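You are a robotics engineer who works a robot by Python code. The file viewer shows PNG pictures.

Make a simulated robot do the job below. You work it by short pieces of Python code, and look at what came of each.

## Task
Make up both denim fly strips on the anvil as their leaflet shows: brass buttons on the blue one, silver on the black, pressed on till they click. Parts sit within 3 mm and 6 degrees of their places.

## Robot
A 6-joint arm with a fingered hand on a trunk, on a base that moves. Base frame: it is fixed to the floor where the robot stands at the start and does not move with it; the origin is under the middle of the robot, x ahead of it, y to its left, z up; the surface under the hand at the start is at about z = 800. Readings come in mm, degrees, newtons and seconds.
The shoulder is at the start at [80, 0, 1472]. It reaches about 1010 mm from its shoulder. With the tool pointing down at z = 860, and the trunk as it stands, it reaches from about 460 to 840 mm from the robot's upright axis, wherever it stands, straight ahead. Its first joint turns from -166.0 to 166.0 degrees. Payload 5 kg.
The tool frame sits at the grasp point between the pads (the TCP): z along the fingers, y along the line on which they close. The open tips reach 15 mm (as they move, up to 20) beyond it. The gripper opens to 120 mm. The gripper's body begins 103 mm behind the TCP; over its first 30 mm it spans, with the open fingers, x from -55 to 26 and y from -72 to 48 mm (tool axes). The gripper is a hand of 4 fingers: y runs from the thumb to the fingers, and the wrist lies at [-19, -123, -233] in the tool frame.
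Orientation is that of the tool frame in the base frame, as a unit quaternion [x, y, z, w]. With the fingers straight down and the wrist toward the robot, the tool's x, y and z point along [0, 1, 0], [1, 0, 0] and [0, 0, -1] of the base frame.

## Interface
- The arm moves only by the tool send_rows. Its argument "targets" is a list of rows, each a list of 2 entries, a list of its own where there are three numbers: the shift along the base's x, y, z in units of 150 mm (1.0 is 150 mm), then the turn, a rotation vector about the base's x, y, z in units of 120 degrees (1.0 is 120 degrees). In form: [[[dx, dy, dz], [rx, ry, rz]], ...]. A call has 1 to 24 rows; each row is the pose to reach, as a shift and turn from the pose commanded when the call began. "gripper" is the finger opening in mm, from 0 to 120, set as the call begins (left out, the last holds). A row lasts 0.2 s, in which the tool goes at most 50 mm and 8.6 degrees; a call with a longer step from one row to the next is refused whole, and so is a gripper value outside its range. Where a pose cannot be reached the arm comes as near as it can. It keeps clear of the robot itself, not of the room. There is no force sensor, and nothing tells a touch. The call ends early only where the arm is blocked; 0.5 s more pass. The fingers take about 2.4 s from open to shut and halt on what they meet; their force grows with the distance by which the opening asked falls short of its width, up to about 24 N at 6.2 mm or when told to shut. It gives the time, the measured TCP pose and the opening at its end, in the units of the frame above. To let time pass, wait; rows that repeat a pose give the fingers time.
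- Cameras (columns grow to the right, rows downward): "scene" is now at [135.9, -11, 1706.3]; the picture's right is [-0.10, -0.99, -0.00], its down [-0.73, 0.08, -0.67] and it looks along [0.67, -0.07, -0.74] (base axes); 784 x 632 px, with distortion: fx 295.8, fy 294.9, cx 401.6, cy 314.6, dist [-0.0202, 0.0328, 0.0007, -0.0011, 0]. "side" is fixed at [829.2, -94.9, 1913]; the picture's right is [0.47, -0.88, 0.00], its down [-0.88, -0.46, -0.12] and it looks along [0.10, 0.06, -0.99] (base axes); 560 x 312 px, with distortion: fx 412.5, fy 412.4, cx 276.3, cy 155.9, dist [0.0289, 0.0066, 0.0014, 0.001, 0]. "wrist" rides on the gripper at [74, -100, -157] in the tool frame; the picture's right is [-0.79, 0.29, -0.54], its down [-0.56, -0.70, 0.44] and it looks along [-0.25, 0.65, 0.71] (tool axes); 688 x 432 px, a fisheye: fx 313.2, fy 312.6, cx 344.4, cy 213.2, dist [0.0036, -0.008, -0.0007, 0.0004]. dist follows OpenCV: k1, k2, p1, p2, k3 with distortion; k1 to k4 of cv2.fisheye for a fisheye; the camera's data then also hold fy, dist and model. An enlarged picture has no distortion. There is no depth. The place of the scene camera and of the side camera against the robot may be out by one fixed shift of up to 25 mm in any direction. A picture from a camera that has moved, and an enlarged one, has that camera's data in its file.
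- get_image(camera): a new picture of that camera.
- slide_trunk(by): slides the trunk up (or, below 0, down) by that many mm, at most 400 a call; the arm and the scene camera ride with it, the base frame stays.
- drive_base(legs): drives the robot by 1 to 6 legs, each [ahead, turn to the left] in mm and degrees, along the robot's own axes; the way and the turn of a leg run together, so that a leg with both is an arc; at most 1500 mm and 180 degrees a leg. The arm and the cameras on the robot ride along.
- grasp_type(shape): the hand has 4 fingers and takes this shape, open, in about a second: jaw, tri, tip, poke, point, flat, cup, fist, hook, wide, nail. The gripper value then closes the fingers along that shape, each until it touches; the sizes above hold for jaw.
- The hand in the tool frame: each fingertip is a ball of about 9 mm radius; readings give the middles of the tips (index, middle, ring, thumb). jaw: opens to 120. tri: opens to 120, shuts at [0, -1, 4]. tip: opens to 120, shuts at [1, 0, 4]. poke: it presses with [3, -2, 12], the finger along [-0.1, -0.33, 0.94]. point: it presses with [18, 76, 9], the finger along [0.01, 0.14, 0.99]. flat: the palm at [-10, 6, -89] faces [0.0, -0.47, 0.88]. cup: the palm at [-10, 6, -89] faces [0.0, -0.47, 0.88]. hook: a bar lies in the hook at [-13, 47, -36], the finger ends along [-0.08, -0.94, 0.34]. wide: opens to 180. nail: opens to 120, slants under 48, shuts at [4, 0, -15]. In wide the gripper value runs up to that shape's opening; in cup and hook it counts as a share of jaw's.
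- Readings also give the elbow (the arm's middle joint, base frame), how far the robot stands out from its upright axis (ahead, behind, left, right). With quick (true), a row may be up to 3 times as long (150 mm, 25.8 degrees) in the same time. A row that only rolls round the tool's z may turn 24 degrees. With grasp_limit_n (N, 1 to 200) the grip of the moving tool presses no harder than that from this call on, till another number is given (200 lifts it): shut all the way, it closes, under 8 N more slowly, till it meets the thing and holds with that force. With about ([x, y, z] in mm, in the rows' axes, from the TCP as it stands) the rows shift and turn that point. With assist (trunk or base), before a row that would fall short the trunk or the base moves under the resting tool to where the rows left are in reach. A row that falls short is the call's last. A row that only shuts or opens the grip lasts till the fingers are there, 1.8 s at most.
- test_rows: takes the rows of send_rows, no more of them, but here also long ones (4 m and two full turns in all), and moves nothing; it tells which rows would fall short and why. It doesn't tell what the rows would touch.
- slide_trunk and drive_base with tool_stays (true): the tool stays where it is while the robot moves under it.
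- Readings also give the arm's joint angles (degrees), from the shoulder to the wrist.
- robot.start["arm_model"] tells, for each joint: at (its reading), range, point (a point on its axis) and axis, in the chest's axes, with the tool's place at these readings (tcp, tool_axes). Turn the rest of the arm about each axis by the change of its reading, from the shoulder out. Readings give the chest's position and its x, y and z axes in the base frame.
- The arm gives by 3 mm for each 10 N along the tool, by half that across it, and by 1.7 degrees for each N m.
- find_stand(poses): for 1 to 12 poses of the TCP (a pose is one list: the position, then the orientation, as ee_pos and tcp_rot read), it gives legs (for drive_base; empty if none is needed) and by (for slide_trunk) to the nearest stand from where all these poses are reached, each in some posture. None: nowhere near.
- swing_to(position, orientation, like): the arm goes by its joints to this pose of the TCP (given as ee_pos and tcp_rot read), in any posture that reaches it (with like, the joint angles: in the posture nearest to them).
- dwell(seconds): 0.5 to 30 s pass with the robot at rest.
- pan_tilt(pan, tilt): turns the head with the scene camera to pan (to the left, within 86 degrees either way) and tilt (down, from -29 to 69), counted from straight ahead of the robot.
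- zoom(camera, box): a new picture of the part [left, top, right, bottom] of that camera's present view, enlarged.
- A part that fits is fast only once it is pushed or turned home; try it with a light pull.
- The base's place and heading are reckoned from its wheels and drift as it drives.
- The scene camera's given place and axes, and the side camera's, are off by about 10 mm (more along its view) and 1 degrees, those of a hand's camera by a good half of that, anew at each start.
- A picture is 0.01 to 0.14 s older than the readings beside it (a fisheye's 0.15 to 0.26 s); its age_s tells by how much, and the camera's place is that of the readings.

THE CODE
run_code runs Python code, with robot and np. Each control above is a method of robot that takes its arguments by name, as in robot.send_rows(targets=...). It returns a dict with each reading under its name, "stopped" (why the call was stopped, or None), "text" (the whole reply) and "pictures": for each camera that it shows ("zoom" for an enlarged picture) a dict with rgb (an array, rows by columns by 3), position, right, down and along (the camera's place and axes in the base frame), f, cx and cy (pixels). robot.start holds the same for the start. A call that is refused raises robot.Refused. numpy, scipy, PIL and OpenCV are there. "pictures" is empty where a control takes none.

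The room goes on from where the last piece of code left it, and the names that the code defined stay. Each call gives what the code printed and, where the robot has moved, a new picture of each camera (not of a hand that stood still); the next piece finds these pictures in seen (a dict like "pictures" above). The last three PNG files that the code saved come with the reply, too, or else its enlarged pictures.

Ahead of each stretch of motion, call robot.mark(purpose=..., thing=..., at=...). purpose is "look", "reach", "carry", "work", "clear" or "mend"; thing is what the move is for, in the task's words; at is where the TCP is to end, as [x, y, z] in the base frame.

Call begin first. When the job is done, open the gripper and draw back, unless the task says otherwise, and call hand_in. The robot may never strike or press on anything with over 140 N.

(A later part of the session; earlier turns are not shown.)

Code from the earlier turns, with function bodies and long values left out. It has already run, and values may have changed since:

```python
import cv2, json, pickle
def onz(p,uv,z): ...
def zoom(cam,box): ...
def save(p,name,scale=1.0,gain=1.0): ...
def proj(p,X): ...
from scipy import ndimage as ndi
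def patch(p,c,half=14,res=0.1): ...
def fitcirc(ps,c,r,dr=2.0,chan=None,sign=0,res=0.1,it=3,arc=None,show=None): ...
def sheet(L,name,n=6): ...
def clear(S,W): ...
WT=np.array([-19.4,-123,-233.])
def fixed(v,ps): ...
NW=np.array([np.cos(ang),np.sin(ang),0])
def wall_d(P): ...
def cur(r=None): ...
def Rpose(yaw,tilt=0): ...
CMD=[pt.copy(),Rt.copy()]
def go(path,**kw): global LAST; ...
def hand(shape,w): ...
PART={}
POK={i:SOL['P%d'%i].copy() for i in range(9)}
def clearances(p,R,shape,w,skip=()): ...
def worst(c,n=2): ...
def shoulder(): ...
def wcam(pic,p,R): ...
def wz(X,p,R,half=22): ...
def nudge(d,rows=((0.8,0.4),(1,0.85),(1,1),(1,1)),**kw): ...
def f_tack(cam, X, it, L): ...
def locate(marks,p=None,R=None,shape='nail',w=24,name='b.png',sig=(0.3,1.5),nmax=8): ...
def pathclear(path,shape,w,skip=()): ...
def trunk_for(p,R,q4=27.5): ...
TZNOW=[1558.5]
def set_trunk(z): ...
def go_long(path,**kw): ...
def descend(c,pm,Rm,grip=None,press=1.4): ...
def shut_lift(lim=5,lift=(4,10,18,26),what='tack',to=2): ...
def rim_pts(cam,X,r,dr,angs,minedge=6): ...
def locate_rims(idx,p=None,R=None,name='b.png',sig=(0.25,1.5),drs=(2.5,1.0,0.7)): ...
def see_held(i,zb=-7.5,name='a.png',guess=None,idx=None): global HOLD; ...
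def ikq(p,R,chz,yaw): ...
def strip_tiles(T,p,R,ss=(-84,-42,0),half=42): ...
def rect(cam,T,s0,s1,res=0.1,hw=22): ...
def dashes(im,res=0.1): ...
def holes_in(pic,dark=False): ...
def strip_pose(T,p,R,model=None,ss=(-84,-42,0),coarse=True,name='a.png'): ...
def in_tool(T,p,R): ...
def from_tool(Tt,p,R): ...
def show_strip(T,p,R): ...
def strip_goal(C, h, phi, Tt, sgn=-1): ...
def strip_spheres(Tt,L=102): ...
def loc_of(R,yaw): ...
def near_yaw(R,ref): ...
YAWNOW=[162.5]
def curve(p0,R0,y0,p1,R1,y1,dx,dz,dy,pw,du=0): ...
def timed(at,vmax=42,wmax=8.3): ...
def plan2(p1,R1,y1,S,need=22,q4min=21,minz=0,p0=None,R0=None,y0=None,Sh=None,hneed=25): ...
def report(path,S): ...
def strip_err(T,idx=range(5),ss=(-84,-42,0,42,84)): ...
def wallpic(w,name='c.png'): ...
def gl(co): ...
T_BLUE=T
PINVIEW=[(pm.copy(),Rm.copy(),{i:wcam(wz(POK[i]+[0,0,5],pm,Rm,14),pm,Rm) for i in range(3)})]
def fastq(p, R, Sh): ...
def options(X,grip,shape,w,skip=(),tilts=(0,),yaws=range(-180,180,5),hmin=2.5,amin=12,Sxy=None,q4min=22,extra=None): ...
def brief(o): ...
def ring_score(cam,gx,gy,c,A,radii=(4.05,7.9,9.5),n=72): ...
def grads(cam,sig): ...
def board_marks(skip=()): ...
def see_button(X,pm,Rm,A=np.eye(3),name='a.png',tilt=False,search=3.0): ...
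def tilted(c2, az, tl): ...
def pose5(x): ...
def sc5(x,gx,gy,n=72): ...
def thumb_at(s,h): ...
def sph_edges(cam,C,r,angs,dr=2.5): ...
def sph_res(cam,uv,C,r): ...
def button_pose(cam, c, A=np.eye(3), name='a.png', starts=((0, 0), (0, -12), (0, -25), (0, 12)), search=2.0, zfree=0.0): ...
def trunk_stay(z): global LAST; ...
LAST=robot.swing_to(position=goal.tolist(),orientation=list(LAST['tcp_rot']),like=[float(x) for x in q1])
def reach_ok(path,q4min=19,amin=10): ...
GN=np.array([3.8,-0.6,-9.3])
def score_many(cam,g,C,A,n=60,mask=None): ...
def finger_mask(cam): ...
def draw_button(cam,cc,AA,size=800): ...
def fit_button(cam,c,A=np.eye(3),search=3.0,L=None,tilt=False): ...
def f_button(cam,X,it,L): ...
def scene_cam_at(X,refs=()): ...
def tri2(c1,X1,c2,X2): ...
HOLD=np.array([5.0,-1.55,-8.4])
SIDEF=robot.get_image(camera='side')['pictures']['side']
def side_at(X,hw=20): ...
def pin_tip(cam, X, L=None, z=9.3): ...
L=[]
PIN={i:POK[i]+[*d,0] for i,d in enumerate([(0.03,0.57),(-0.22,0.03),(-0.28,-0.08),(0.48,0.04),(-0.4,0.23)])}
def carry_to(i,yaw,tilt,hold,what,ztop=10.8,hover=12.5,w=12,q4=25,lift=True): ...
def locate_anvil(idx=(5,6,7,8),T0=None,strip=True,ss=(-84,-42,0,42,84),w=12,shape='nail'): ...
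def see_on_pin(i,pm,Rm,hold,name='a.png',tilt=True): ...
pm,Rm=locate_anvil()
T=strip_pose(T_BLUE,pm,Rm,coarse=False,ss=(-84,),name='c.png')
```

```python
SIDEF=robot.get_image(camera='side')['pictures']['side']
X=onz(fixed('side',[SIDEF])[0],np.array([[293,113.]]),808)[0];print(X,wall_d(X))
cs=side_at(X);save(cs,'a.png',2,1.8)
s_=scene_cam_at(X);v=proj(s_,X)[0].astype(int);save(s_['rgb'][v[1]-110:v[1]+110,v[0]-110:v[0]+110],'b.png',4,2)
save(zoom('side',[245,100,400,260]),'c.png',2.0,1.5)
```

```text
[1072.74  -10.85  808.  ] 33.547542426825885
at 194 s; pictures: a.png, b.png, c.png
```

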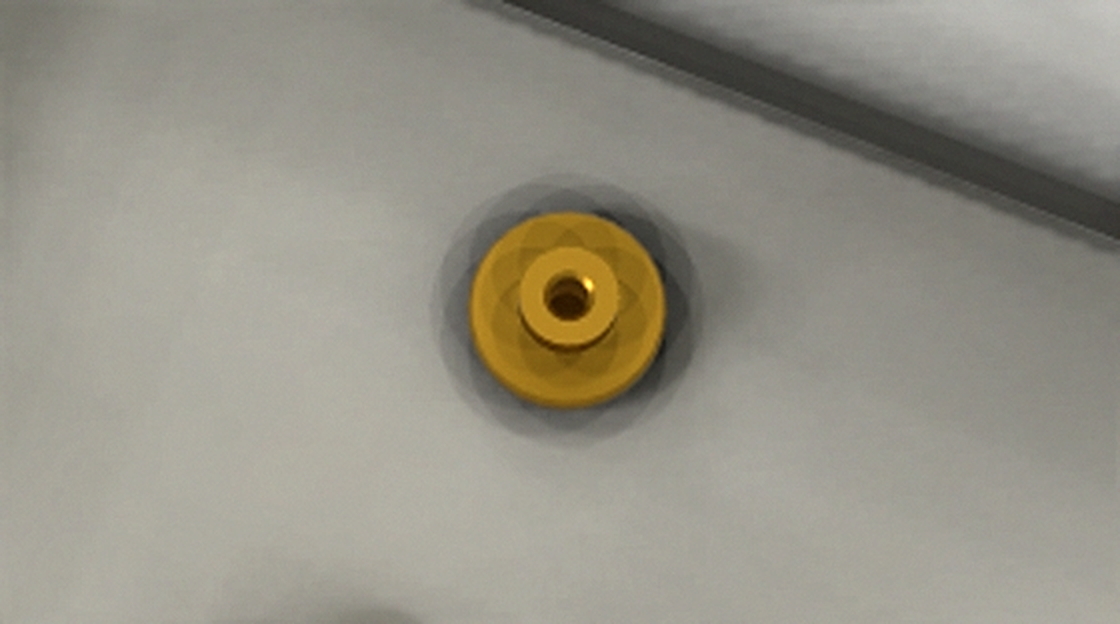

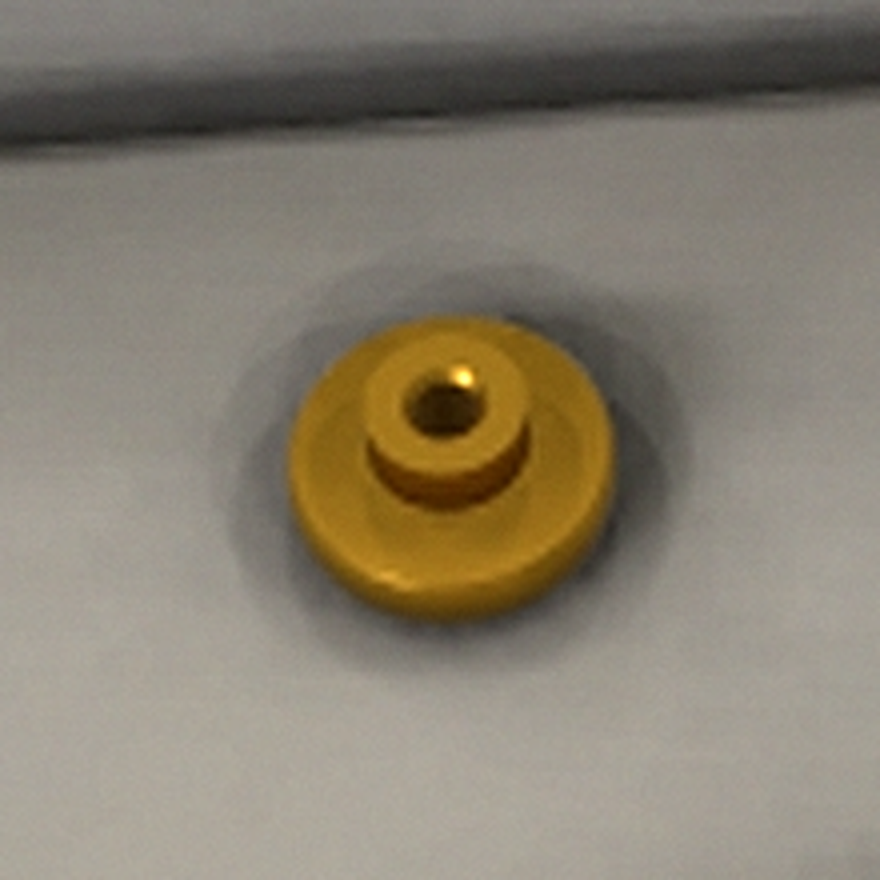

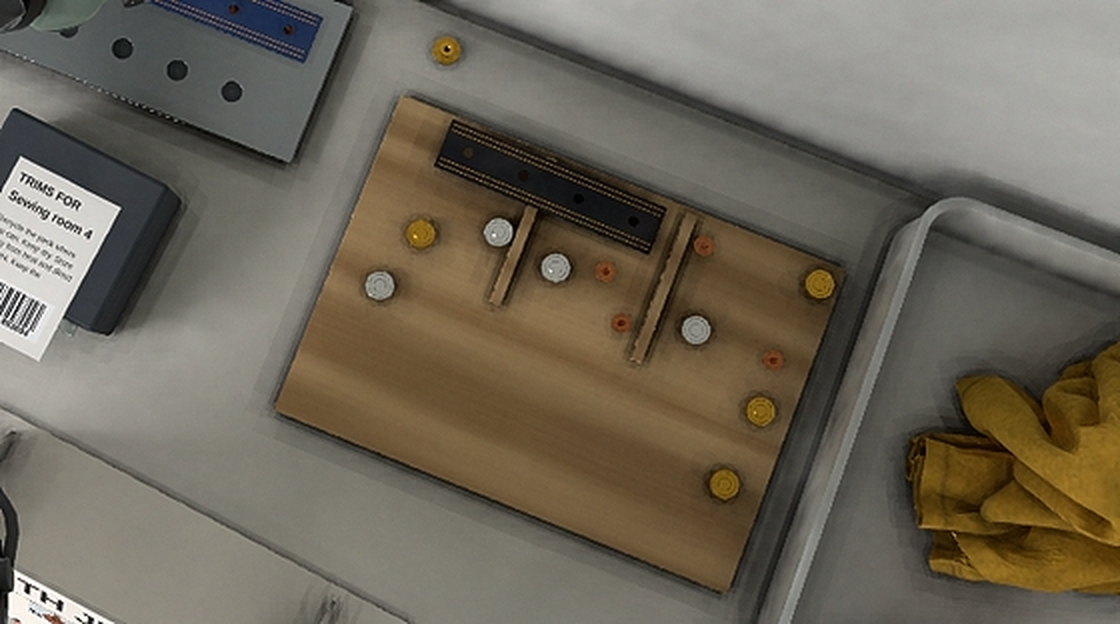

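```python
ZT=803.0
c,rr,e=fitcirc([cs],np.r_[X[:2],ZT+9],5.1,1.5,sign=-1);print('shank',c,rr,e);UPS=np.r_[c[:2],ZT]
c2,rr,e=fitcirc([s_],np.r_[c[:2],ZT+9],2.5,1.2,sign=1);print('bore in head view',c2,rr,e)
PART['BX']=UPS.copy()
def board_marks(skip=()): return [(PART[k],f_tack) if k[0]=='T' else (PART[k]+[0,0,9],f_button) for k in PART if k not in skip and k!='BX']
GN=np.array([4.2,-0.9,-10.8])
def fetch_button(k,yaw,tilt=0,w=22,hover=13,q4=26,what='brass button on the board'):
    R=Rpose(yaw,tilt);final=PART[k]+[0,0,9]-R@GN;zt=trunk_for(final,R,q4)
    robot.mark(purpose='reach',thing=what,at=final.tolist())
    set_trunk(1558.5)
    drop=max(TZNOW[0]-zt,0);drop=0 if drop<6 else drop
    Sh=np.array([*shoulder()[:2],TZNOW[0]-drop]);a0=clear(Sh,final+R@WT)[:2];a1_=clear(Sh,final+[0,0,hover]+R@WT)[:2]
    print('final',worst(clearances(final,R,'nail',w,skip=(k,)),3),'arm',a0,'at hover',a1_,'drop',drop)
    S=hand('nail',w);path=plan2(final+[0,0,hover+drop],R,yaw,S,minz=15,need=15)
    if not drop: path.append(path[-1])
    rp=report(path,S);pc=pathclear(path,'nail',w,(k,));print(rp,pc);assert rp[1]>11 and rp[3]>2 and min(rp[2])>2 and a1_[0]>8 and pc[2]>2 and reach_ok(path)
    go_long(path,gripper=w);YAWNOW[0]=yaw
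    if drop: set_trunk(TZNOW[0]-drop)
CMD[0],CMD[1]=pm.copy(),Rm.copy()
fetch_button('B0',-92)
pm,Rm=locate(board_marks(('B0',)),shape='nail',w=22,nmax=7,name=None);print(pm,pm-CMD[0])
c=see_button(PART['B0']+[0,0,9],pm,Rm)
```

```text
shank [1073.71  -11.01  812.  ] 4.959856798071127 0.04161982608893418
bore in head view [1072.94  -11.04  812.  ] 2.455148483734023 0.12186730762186251
trunk 81.5 pos [1014.0, 212.4, 912.4] err [-0.21  1.48  0.16] chest z 1557.3 q [-29.5, 41.0, 0.0, 33.0, -38.4, -64.1, 81.9] None
final S1 11 rib1 15 S0 26 arm (array(55.18), np.float64(27.386126947443405)) at hover (array(44.21), np.float64(35.309208548676374)) drop 9.586557419160727
plan (dx,dz,dyaw,pw) (0, 15, 0, 1) short by 0 arm 48 hand 16 q4 34 q6 85
(10, 47.4, [13, 28, 46, 64, 64, 61, 60, 59, 59, 59], 58) (0, 'wall', 13.4)
reach: arm 49 q4 35..46 True
t 198.5 pos [942.3 -57.9 834.2] err [-1.04  0.77  2.01] rot err [ 0.34 -0.12  0.05] width 21.9 stopped None chest z 1559.7 q [-11.3, 31.3, 0.0, 36.7, -34.1, -84.1, 119.7]
  tips [3.8, 20.3, -14.5] [2.9, -20.2, -16.6]
trunk -9.6 pos [942.3, -57.3, 822.5] err [-1.04  1.37 -0.09] chest z 1549.5 q [-11.3, 31.4, 0.0, 36.3, -34.2, -83.9, 119.9] None
locate n 6 of 7 corr [ 0.14  0.11  0.17 -0.54 -0.51  0.46] sd [0.28 0.75 0.86] rms 0.44
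[941.76 -57.81 822.96] [-1.58  0.86  0.37]
button - expected [-0.01 -0.15  0.  ] in tool [5.81 0.09 2.56] score 0.61
at 199 s; pictures: scene, wrist, side, a.png
```

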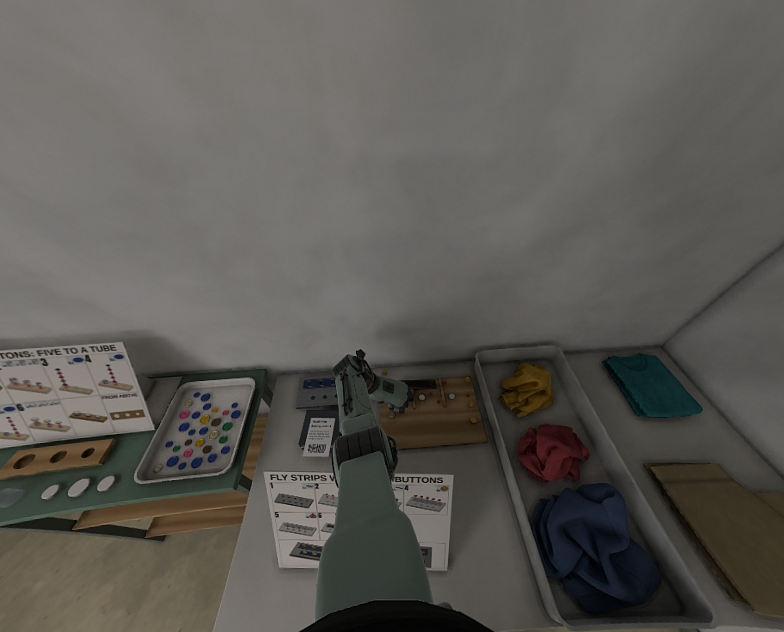

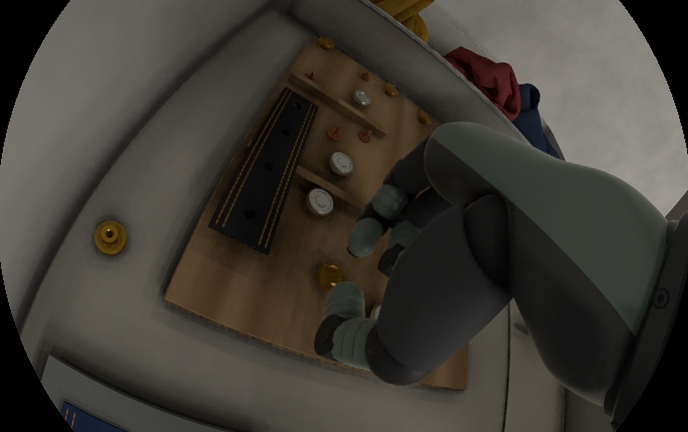

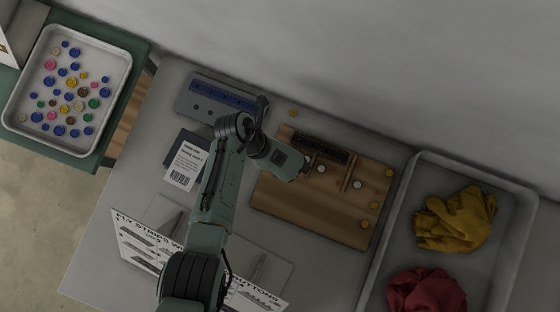

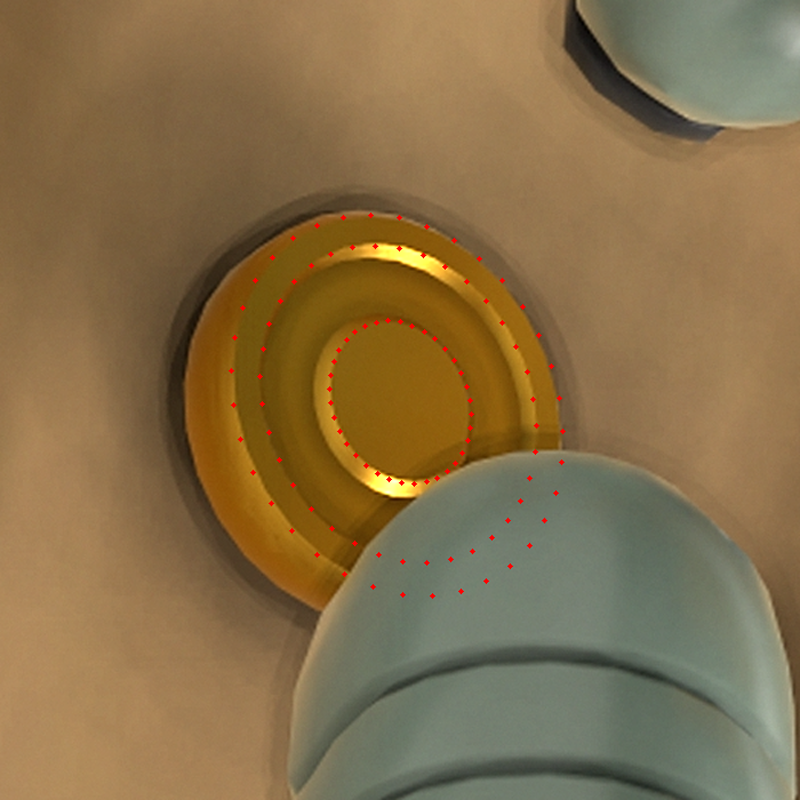

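```python
def f_bore(cam,X,it,L):
    c,rr,e=fitcirc([cam],X,2.5,1.6 if it==0 else 0.7,sign=1,show=L);return c,abs(rr-2.5)<0.5 and e<0.25
def board_marks(skip=()):
    return [(PART[k],f_tack) if k[0]=='T' else (PART[k]+[0,0,9],f_bore if k=='BX' else f_button) for k in PART if k not in skip]
pm,Rm=locate(board_marks(),shape='nail',w=22,nmax=14,name='b.png');print(pm,pm-CMD[0])
VBX=wcam(wz(PART['BX']+[0,0,6],pm,Rm,26),pm,Rm);save(VBX,'c.png',1.2,1.8)
c=see_button(PART['B0']+[0,0,9],pm,Rm)
descend(c,pm,Rm,GN,press=0)
pm,Rm=locate(board_marks(),shape='nail',w=22,nmax=14,name=None);print(pm,pm-CMD[0])
c=see_button(PART['B0']+[0,0,9],pm,Rm);g=(c-pm)@Rm
```

```text
locate n 10 of 11 corr [ 0.14  0.11  0.13 -0.37 -0.27  0.74] sd [0.13 0.26 0.34] rms 0.81
[941.93 -57.57 823.24] [-1.41  1.1   0.66]
button - expected [ 0.01 -0.1   0.  ] in tool [5.66 0.28 2.84] score 0.64
t 200.3 pos [944.9 -58.2 809.9] err [1.55 0.51 0.31] rot err [-0.02 -0.11 -0.13] width 21.9 stopped None chest z 1549.7 q [-11.2, 34.8, 0.0, 27.3, -34.7, -79.2, 123.0]
  tips [3.8, 20.3, -14.5] [2.9, -20.2, -16.6]
locate n 9 of 11 corr [ 0.03  0.1   0.1  -1.68 -0.05 -0.61] sd [0.11 0.29 0.33] rms 1.0
[943.22 -58.25 809.29] [-0.13  0.46 -0.3 ]
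button - expected [ 0.03 -0.08  0.  ] in tool [  4.37  -0.46 -11.1 ] score 0.72
at 200 s; pictures: scene, wrist, side, b.png, c.png, a.png
```

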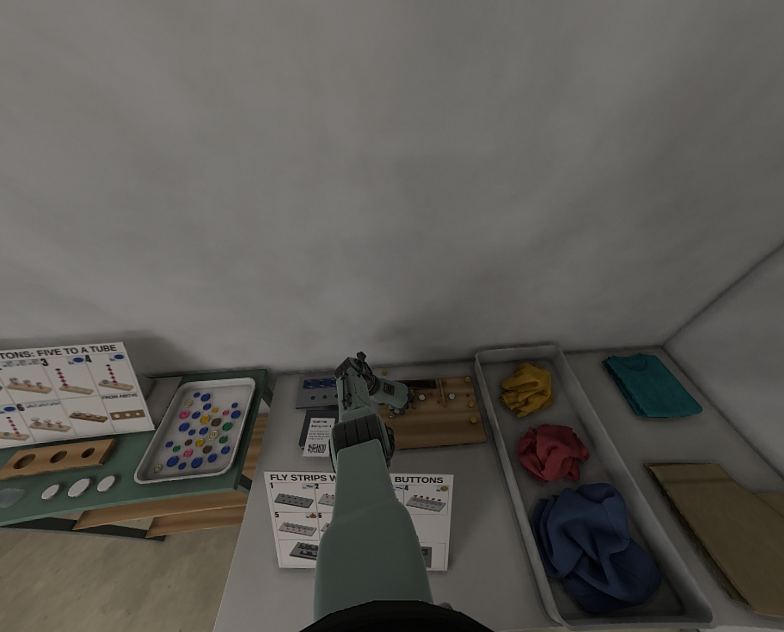

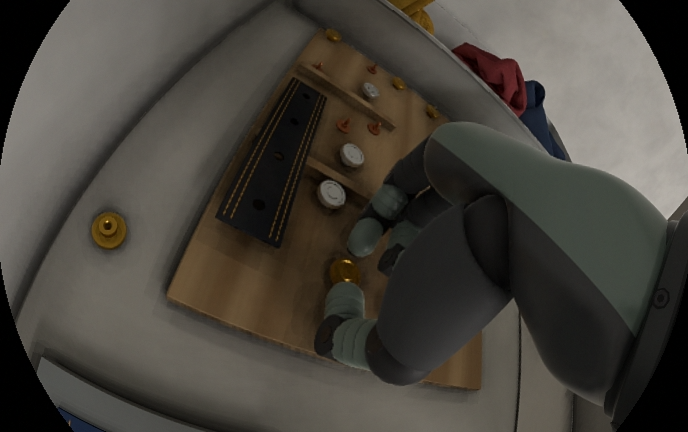

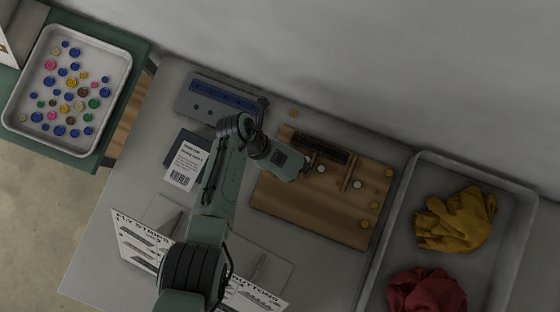

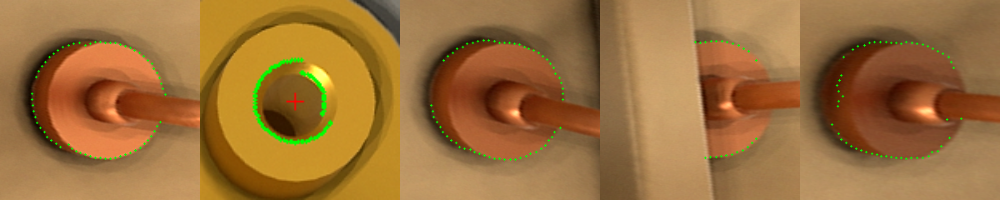

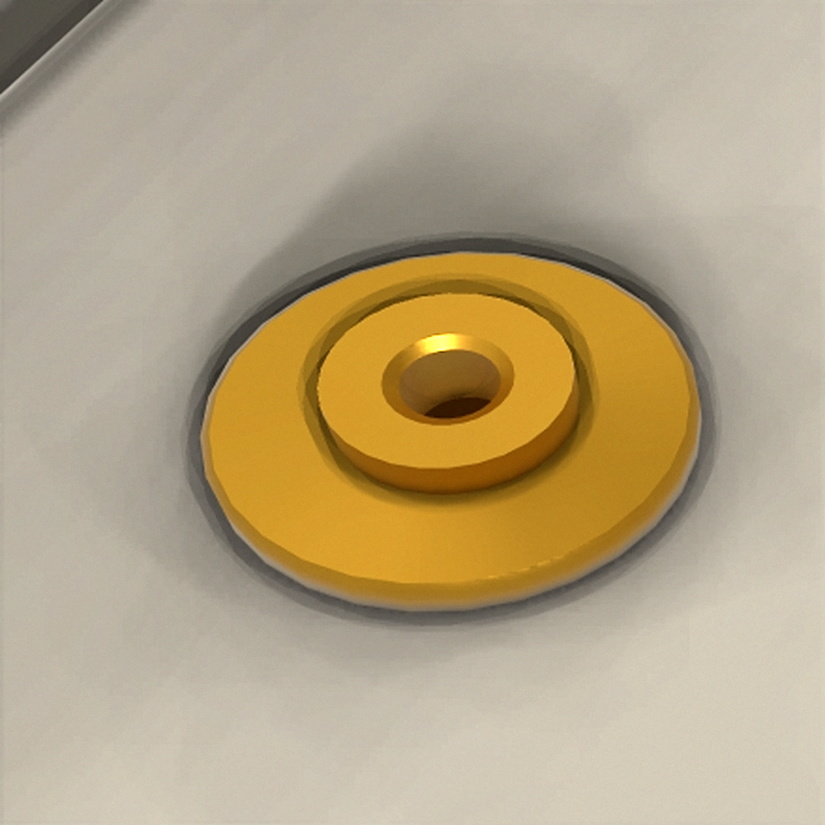

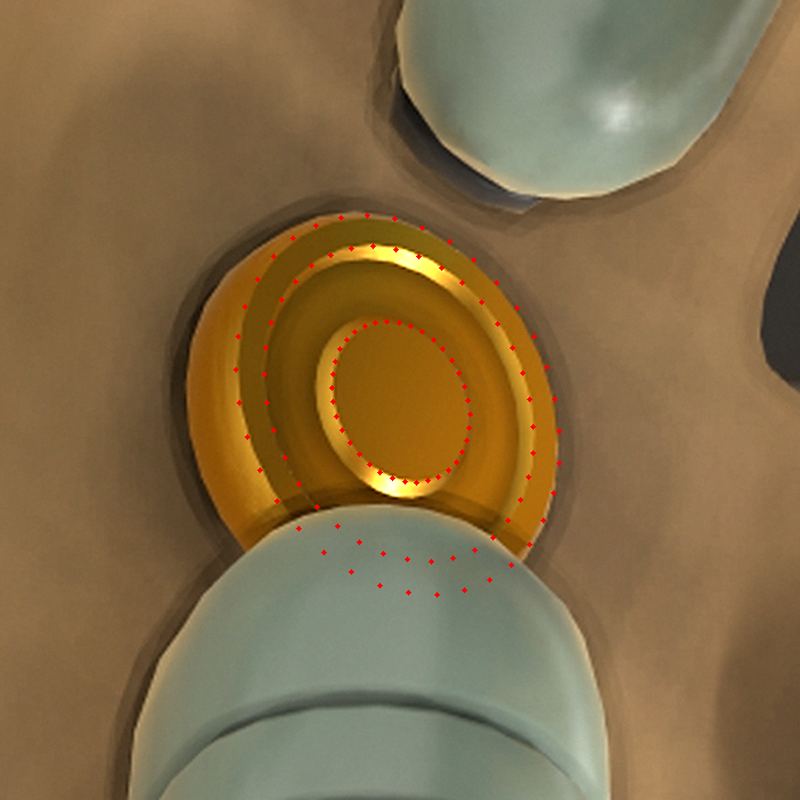

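```python
def in_grip(g,name=None,tilt=True,A=None,search=2.4):
    p_,R_=cur();R_=CMD[1];c=p_+R_@g;w_=wcam(wz(c,p_,R_,32),p_,R_);L=[];cw,s=fit_button(w_,c,L=L,tilt=tilt,search=search);gg=(cw-p_)@R_
    print('  t',LAST['time'],'in grip',gg,'score %.2f'%s)
    if name: save(L[0],name,1)
    return gg,L[0]
go([(CMD[0],CMD[1])],gripper=0,grasp_limit_n=4)
g1,i1=in_grip(g)
robot.mark(purpose='carry',thing='brass button onto its tack',at=(POK[4]+[0,0,3]).tolist())
nudge([0,0,4],rows=((0.5,0.5),(1,1),(1,1),(1,1)))
g2,i2=in_grip(g1);save(np.hstack([i1,i2]),'a.png',1)
```

```text
t 201.4 pos [944.9 -58.2 810.1] err [1.55 0.51 0.51] rot err [-0.02 -0.11 -0.13] width 13.1 stopped None chest z 1549.7 q [-11.2, 34.7, 0.0, 27.4, -34.7, -79.2, 123.0]
  tips [4.9, 14.9, -14.7] [3.5, -17.6, -17.1]
  free lean: shift [ 0.05 -0.01] axis leans to x -0.0 y -0.0 deg score 0.57 -> 0.56
  t 201.4 in grip [  4.17  -1.27 -11.1 ] score 0.57
t 202.4 pos [944.5 -57.  813.8] err [1.15 1.71 0.21] rot err [-0.02 -0.11 -0.13] width 12.0 stopped None chest z 1549.7 q [-11.2, 33.5, 0.0, 30.6, -34.5, -80.9, 121.8]
  tips [4.9, 14.9, -14.7] [3.5, -17.6, -17.1]
  free lean: shift [0.08 0.06] axis leans to x -2.3 y -0.9 deg score 0.47 -> 0.51
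  t 202.4 in grip [  4.46  -1.94 -11.09] score 0.47
at 202 s; pictures: scene, wrist, side, a.png
```

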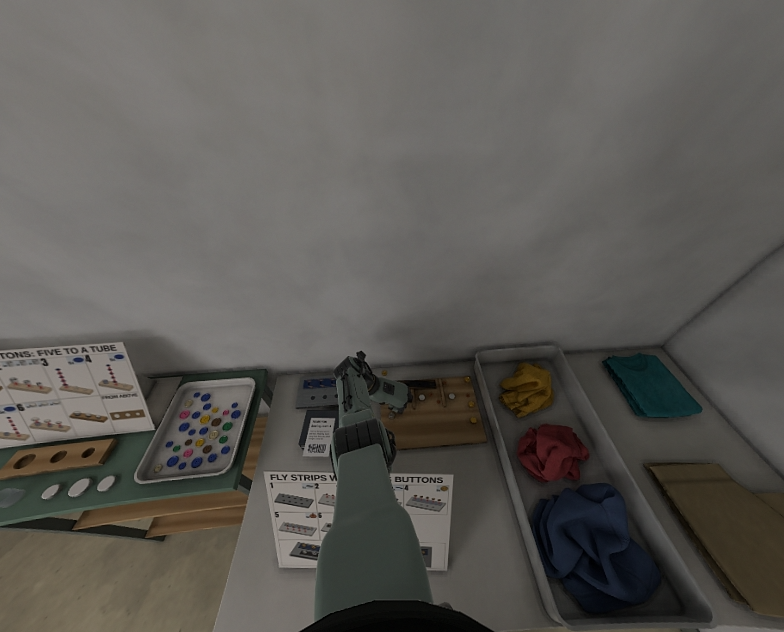

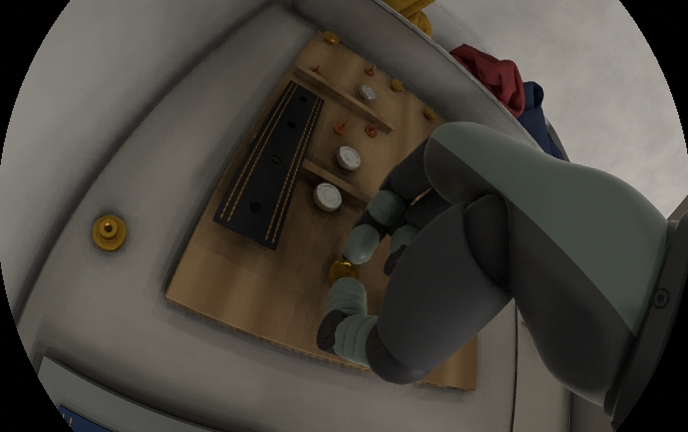

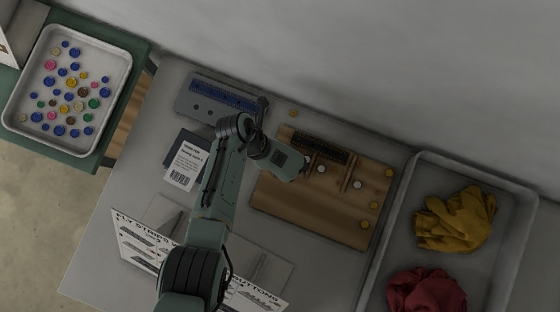

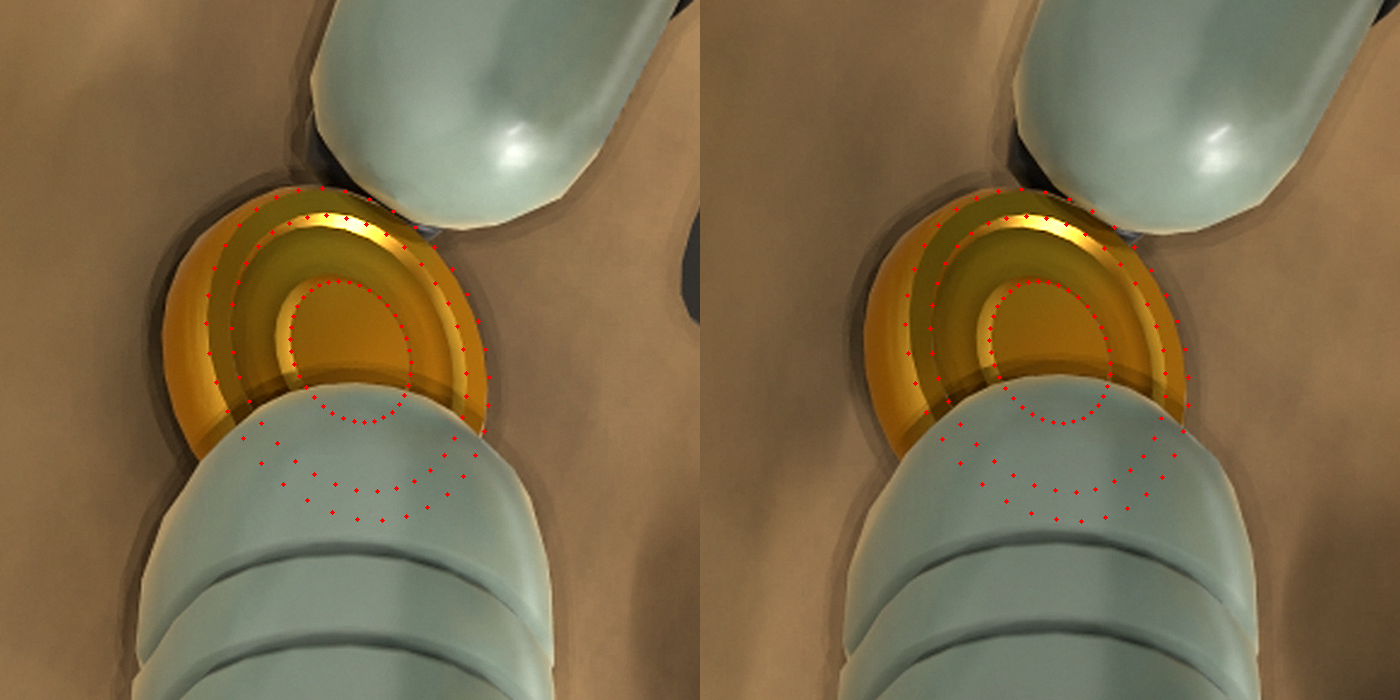

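```python
import inspect
p1=robot.get_image(camera='wrist')['pictures']['wrist'];save(p1,'a.png',1.5,1.5)
p2=robot.get_image(camera='side')['pictures']['side'];
p2=zoom('side',[170,20,420,160]);save(p2,'b.png',1.5,1.2)
p3=robot.get_image(camera='scene')['pictures']['scene'];save(p3,'c.png',1.3,1.2)
```

```text
at 202 s; pictures: a.png, b.png, c.png
```

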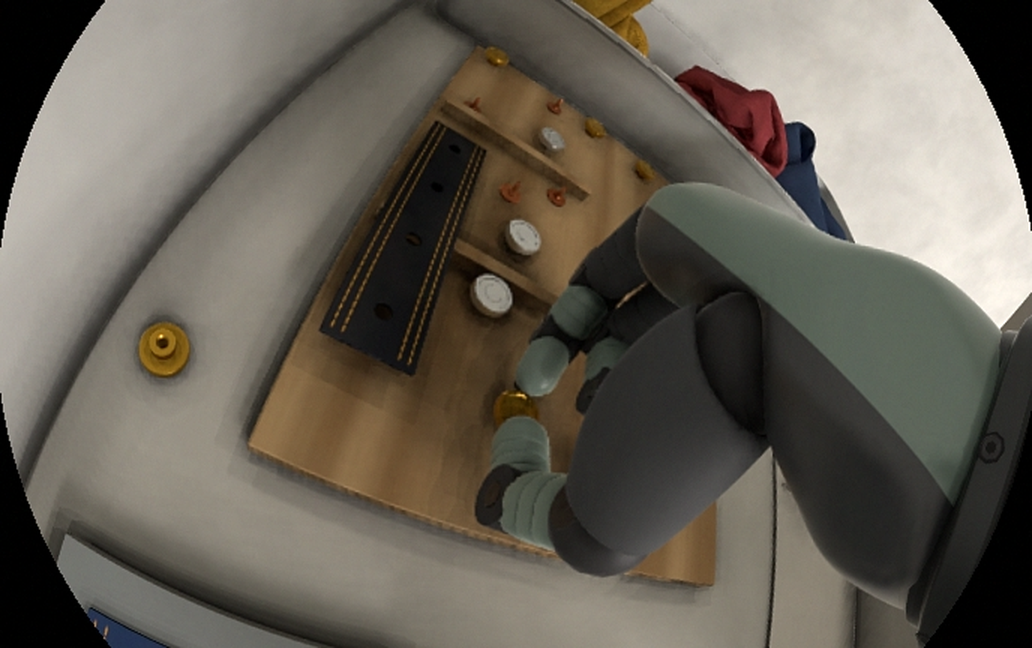

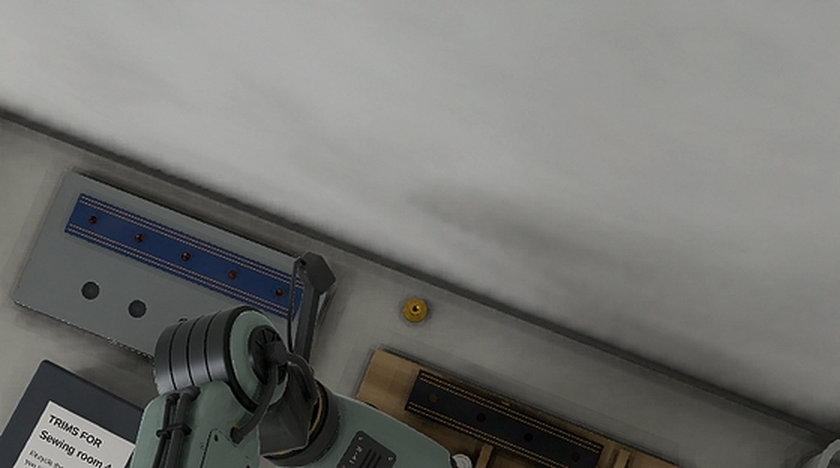

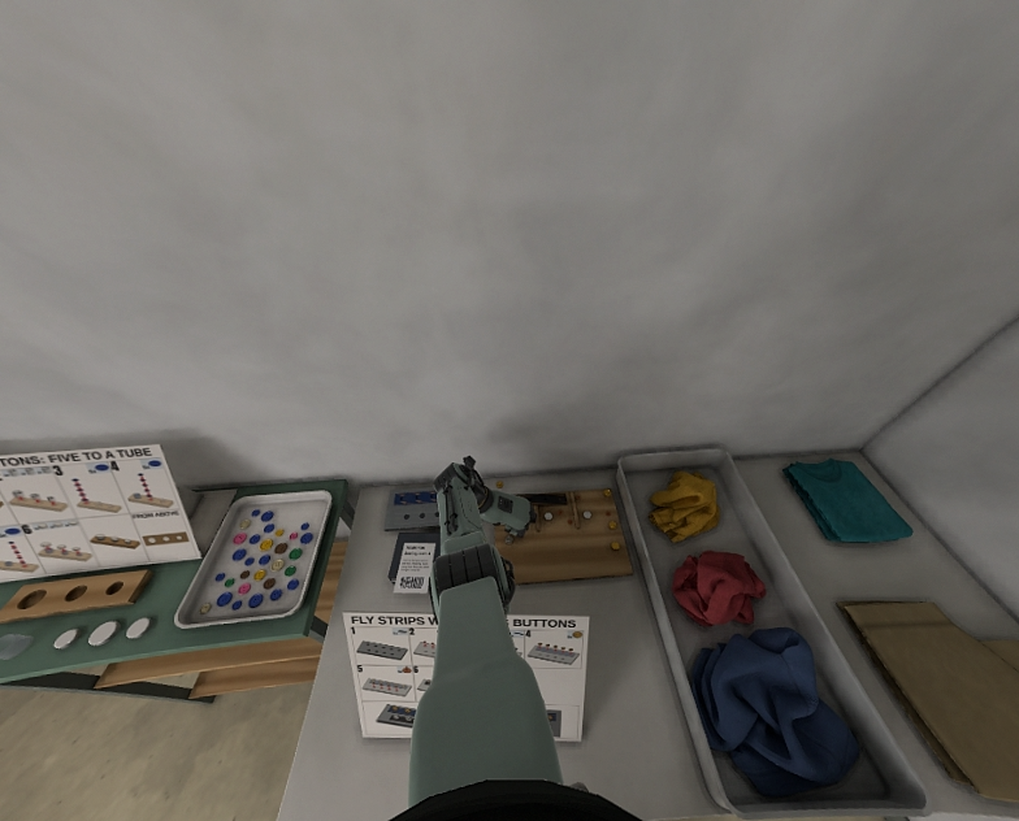

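```python
print(LAST['time'],LAST['ee_pos'],LAST.get('opening'),CMD[0])
g2b,Lb=in_grip(g2)
robot.mark(purpose='carry',thing='brass button onto its tack',at=[1027,95,816])
go([(CMD[0]+[0,0,d],CMD[1]) for d in (2,5,8,10,10)])
g3,Lc=in_grip(g2)
save(np.hstack([Lb,Lc]),'a.png',1)
print({k:v for k,v in LAST.items() if k not in('text','pictures')})
```

```text
202.4 [944.5, -57.0, 813.8] None [943.35 -58.71 813.59]
  free lean: shift [ 0.01 -0.02] axis leans to x -0.5 y -1.1 deg score 0.47 -> 0.51
  t 202.4 in grip [  4.44  -1.93 -11.09] score 0.47
t 203.5 pos [943.9 -58.2 824.8] err [0.55 0.51 1.21] rot err [-0.02 -0.11 -0.13] width 12.0 stopped None chest z 1549.7 q [-11.1, 31.6, 0.0, 36.0, -34.2, -83.7, 119.7]
  tips [4.9, 14.9, -14.7] [3.5, -17.6, -17.1]
  free lean: shift [ 0.1 -0.1] axis leans to x -0.5 y -1.1 deg score 0.48 -> 0.50
  t 203.5 in grip [  4.33  -1.96 -11.09] score 0.48
{'stopped': None, 'time': 203.5, 'ee_pos': [943.9, -58.2, 824.8], 'tcp_rot': [1.0, -0.017, 0.001, -0.003], 'width': 12.0, 'shape': 'nail', 'fingertips': [[4.9, 14.9, -14.7], [-11.4, -3.6, -64.6], [-33.0, -6.4, -73.5], [3.5, -17.6, -17.1]], 'joint angles': [-11.1, 31.6, 0.0, 36.0, -34.2, -83.7, 119.7], 'elbow': [645.2, -31.7, 1221.1], "joints allow a turn about the tool's z of": [10.0, -180.0], 'trunk travel left (down, up)': [-828.0, 12.0], 'robot x, y, heading': [331.7, -124.9, 8.2], 'stands out': [725.0, 296.0, 338.0, 338.0], 'chest position': [333.5, -125.0, 1549.7], 'chest axes': [[0.9904, 0.1383, 0.0], [-0.1383, 0.9904, -0.0001], [0.0, 0.0001, 1.0]], 'head pan, tilt': [-5.8, 47.6]}
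at 204 s; pictures: scene, wrist, side, a.png
```

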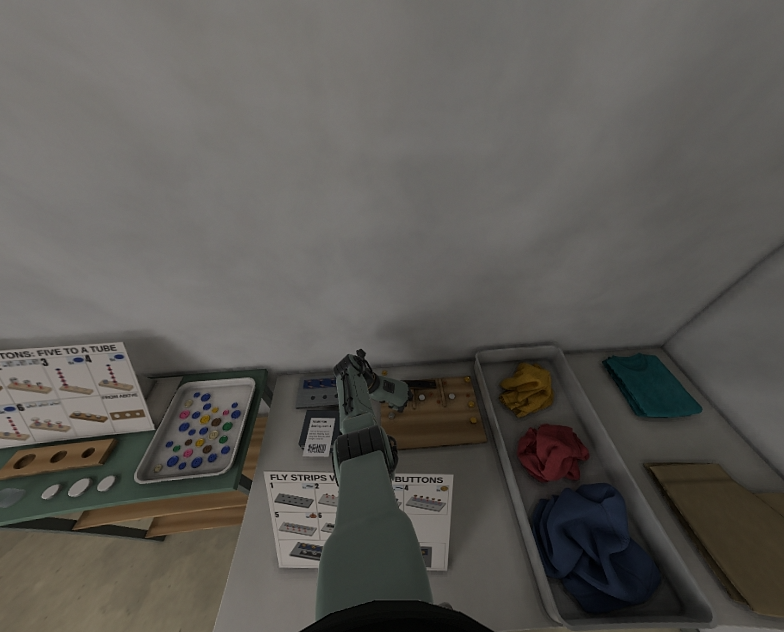

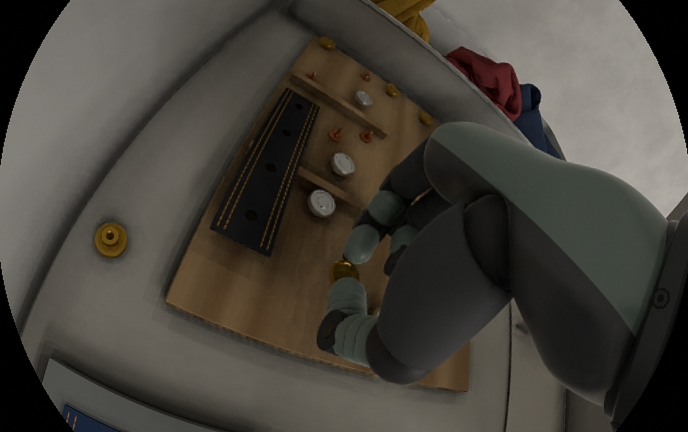

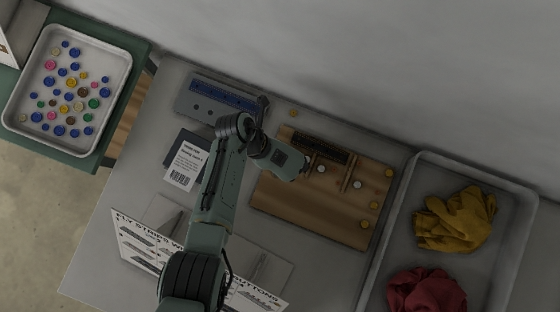

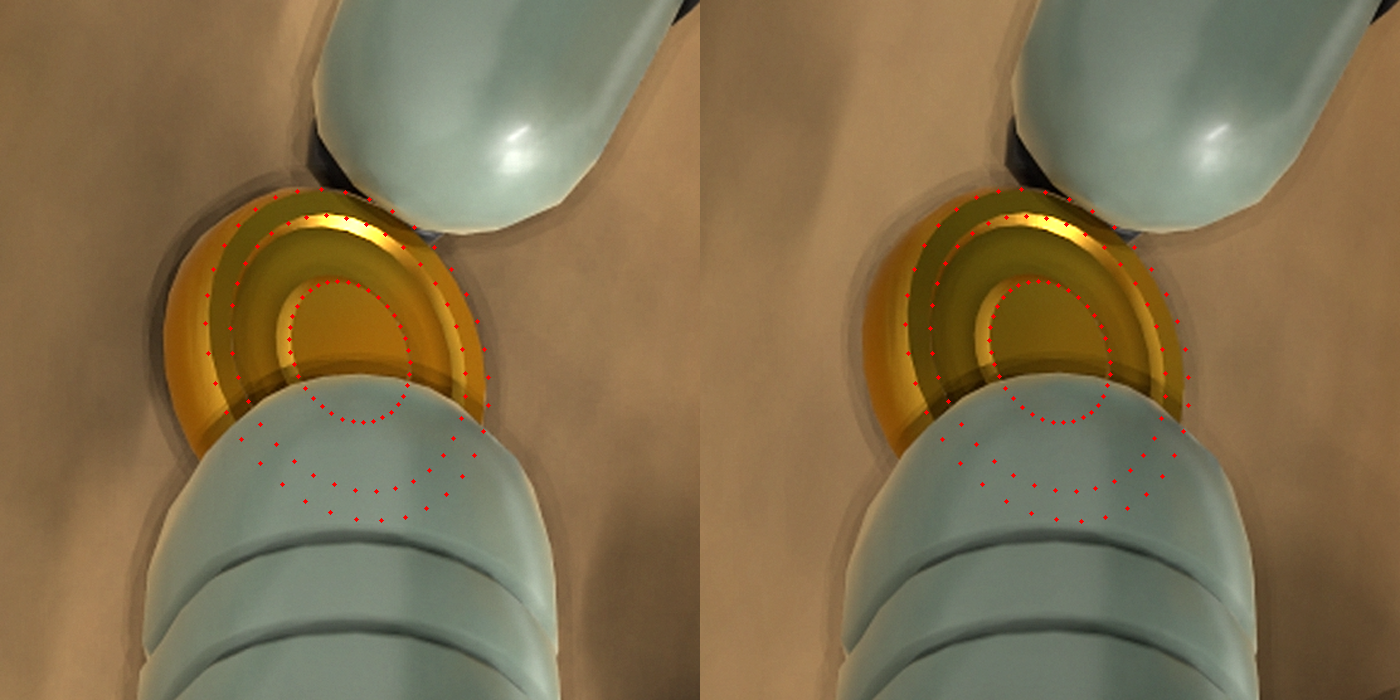

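```python
hold=np.array([4.1,-1.5,-10.3]);B0_old=PART.pop('B0')
carry_to(4,-33,0,hold,'brass button onto its tack')
pm,Rm=locate_anvil()
c=see_on_pin(4,pm,Rm,hold)
```

```text
trunk 9.6 pos [944.7, -58.6, 834.1] err [1.35 0.11 0.91] chest z 1559.4 q [-11.1, 31.8, 0.0, 35.6, -34.3, -83.6, 119.8] None
final wall 8 BX 65 arm (array(59.92), np.float64(24.020293264205083)) at hover (array(47.47), np.float64(32.65734344410759)) drop 21.050142150498914
plan (dx,dz,dyaw,pw) (0, 30, 0, 1) short by 0 arm 45 hand 21 q4 33 q6 84
(10, 44.9, [59, 59, 59, 61, 63, 60, 42, 25, 15, 11], 80)
reach: arm 44 q4 33..48 True
t 206.8 pos [1028.5   88.9  851.2] err [-0.13 -0.55  1.89] rot err [ 0.11 -0.2  -0.54] width 11.9 stopped None chest z 1559.4 q [-18.9, 34.7, 0.0, 33.5, -39.8, -54.8, 80.1]
  tips [4.9, 14.9, -14.7] [3.5, -17.6, -17.1]
trunk -21.1 pos [1030.7, 89.4, 829.6] err [ 2.07 -0.05  1.39] chest z 1536.1 q [-18.9, 34.5, 0.0, 34.0, -39.6, -55.1, 79.9] None
rims {7: 60, 8: 60} corr [ 0.02 -0.03  0.15 -0.04 -1.   -0.18] sd [0.11 0.15 0.38] med 0.025364858294843362
  free lean: shift [0.04 0.01] axis leans to x -0.7 y -0.7 deg score 0.52 -> 0.53
button top - pin base [ 1.15 -1.27 24.48] in tool [  4.12  -1.35 -10.3 ] score 0.52 | pose - cmd [ 2.03 -1.05  1.22]
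at 208 s; pictures: scene, wrist, side, b.png, a.png
```

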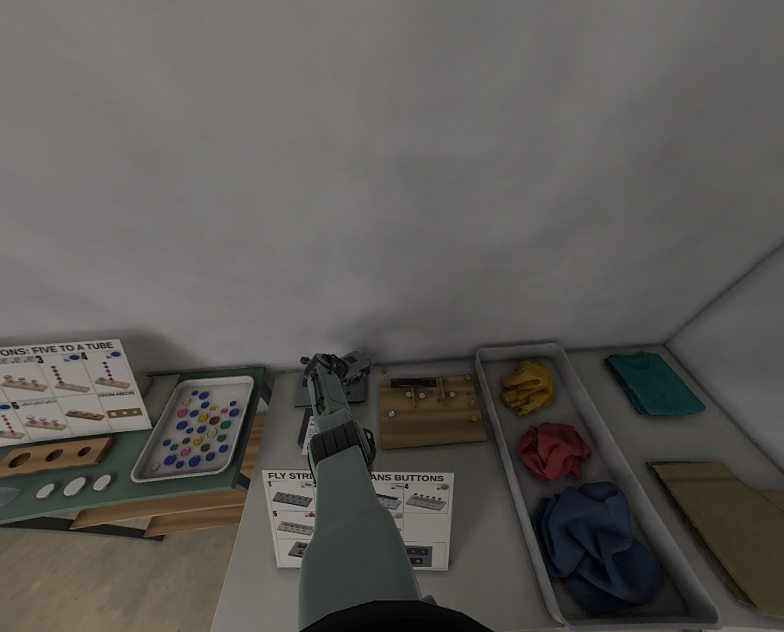

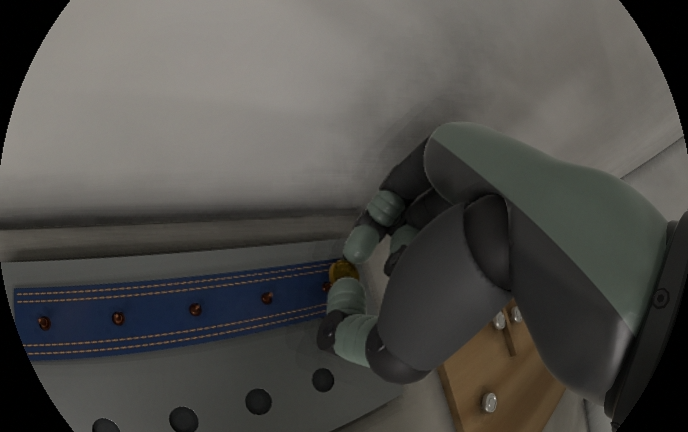

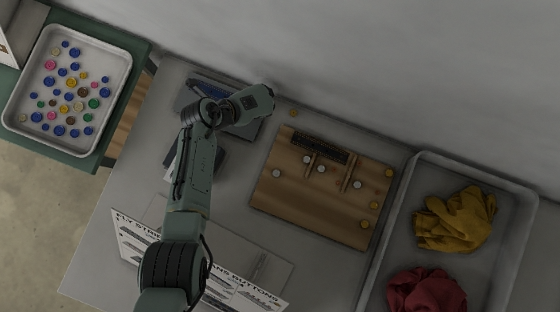

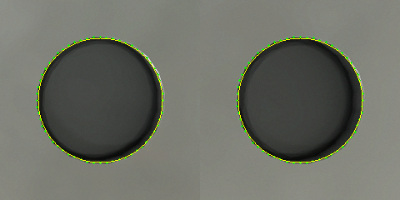

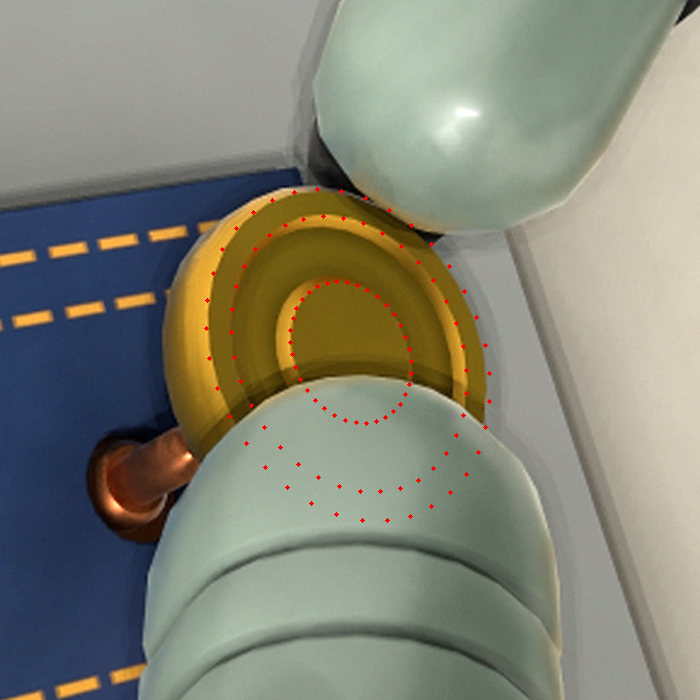

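```python
d=PIN[4]+[0,0,19.6]-c
nudge(d,rows=((0.8,0.4),(1,0.85),(1,1),(1,1)))
pm,Rm=locate_anvil()
c=see_on_pin(4,pm,Rm,hold)
```

```text
t 208.6 pos [1029.3   89.6  824.2] err [ 1.82 -1.11  0.88] rot err [ 0.21 -0.15 -0.69] width 11.9 stopped None chest z 1536.1 q [-19.0, 35.1, 0.0, 32.1, -40.2, -54.2, 81.1]
  tips [4.9, 14.9, -14.7] [3.5, -17.6, -17.1]
rims {7: 60, 8: 60} corr [ 0.   -0.    0.25 -0.83 -0.49  0.78] sd [0.09 0.15 0.37] med 0.02604153553467592
  free lean: shift [-0.07  0.03] axis leans to x -0.7 y -0.1 deg score 0.51 -> 0.52
button top - pin base [-0.93 -0.59 20.04] in tool [  4.15  -1.27 -10.3 ] score 0.51 | pose - cmd [ 0.99 -1.6   1.65]
at 209 s; pictures: scene, wrist, side, b.png, a.png
```

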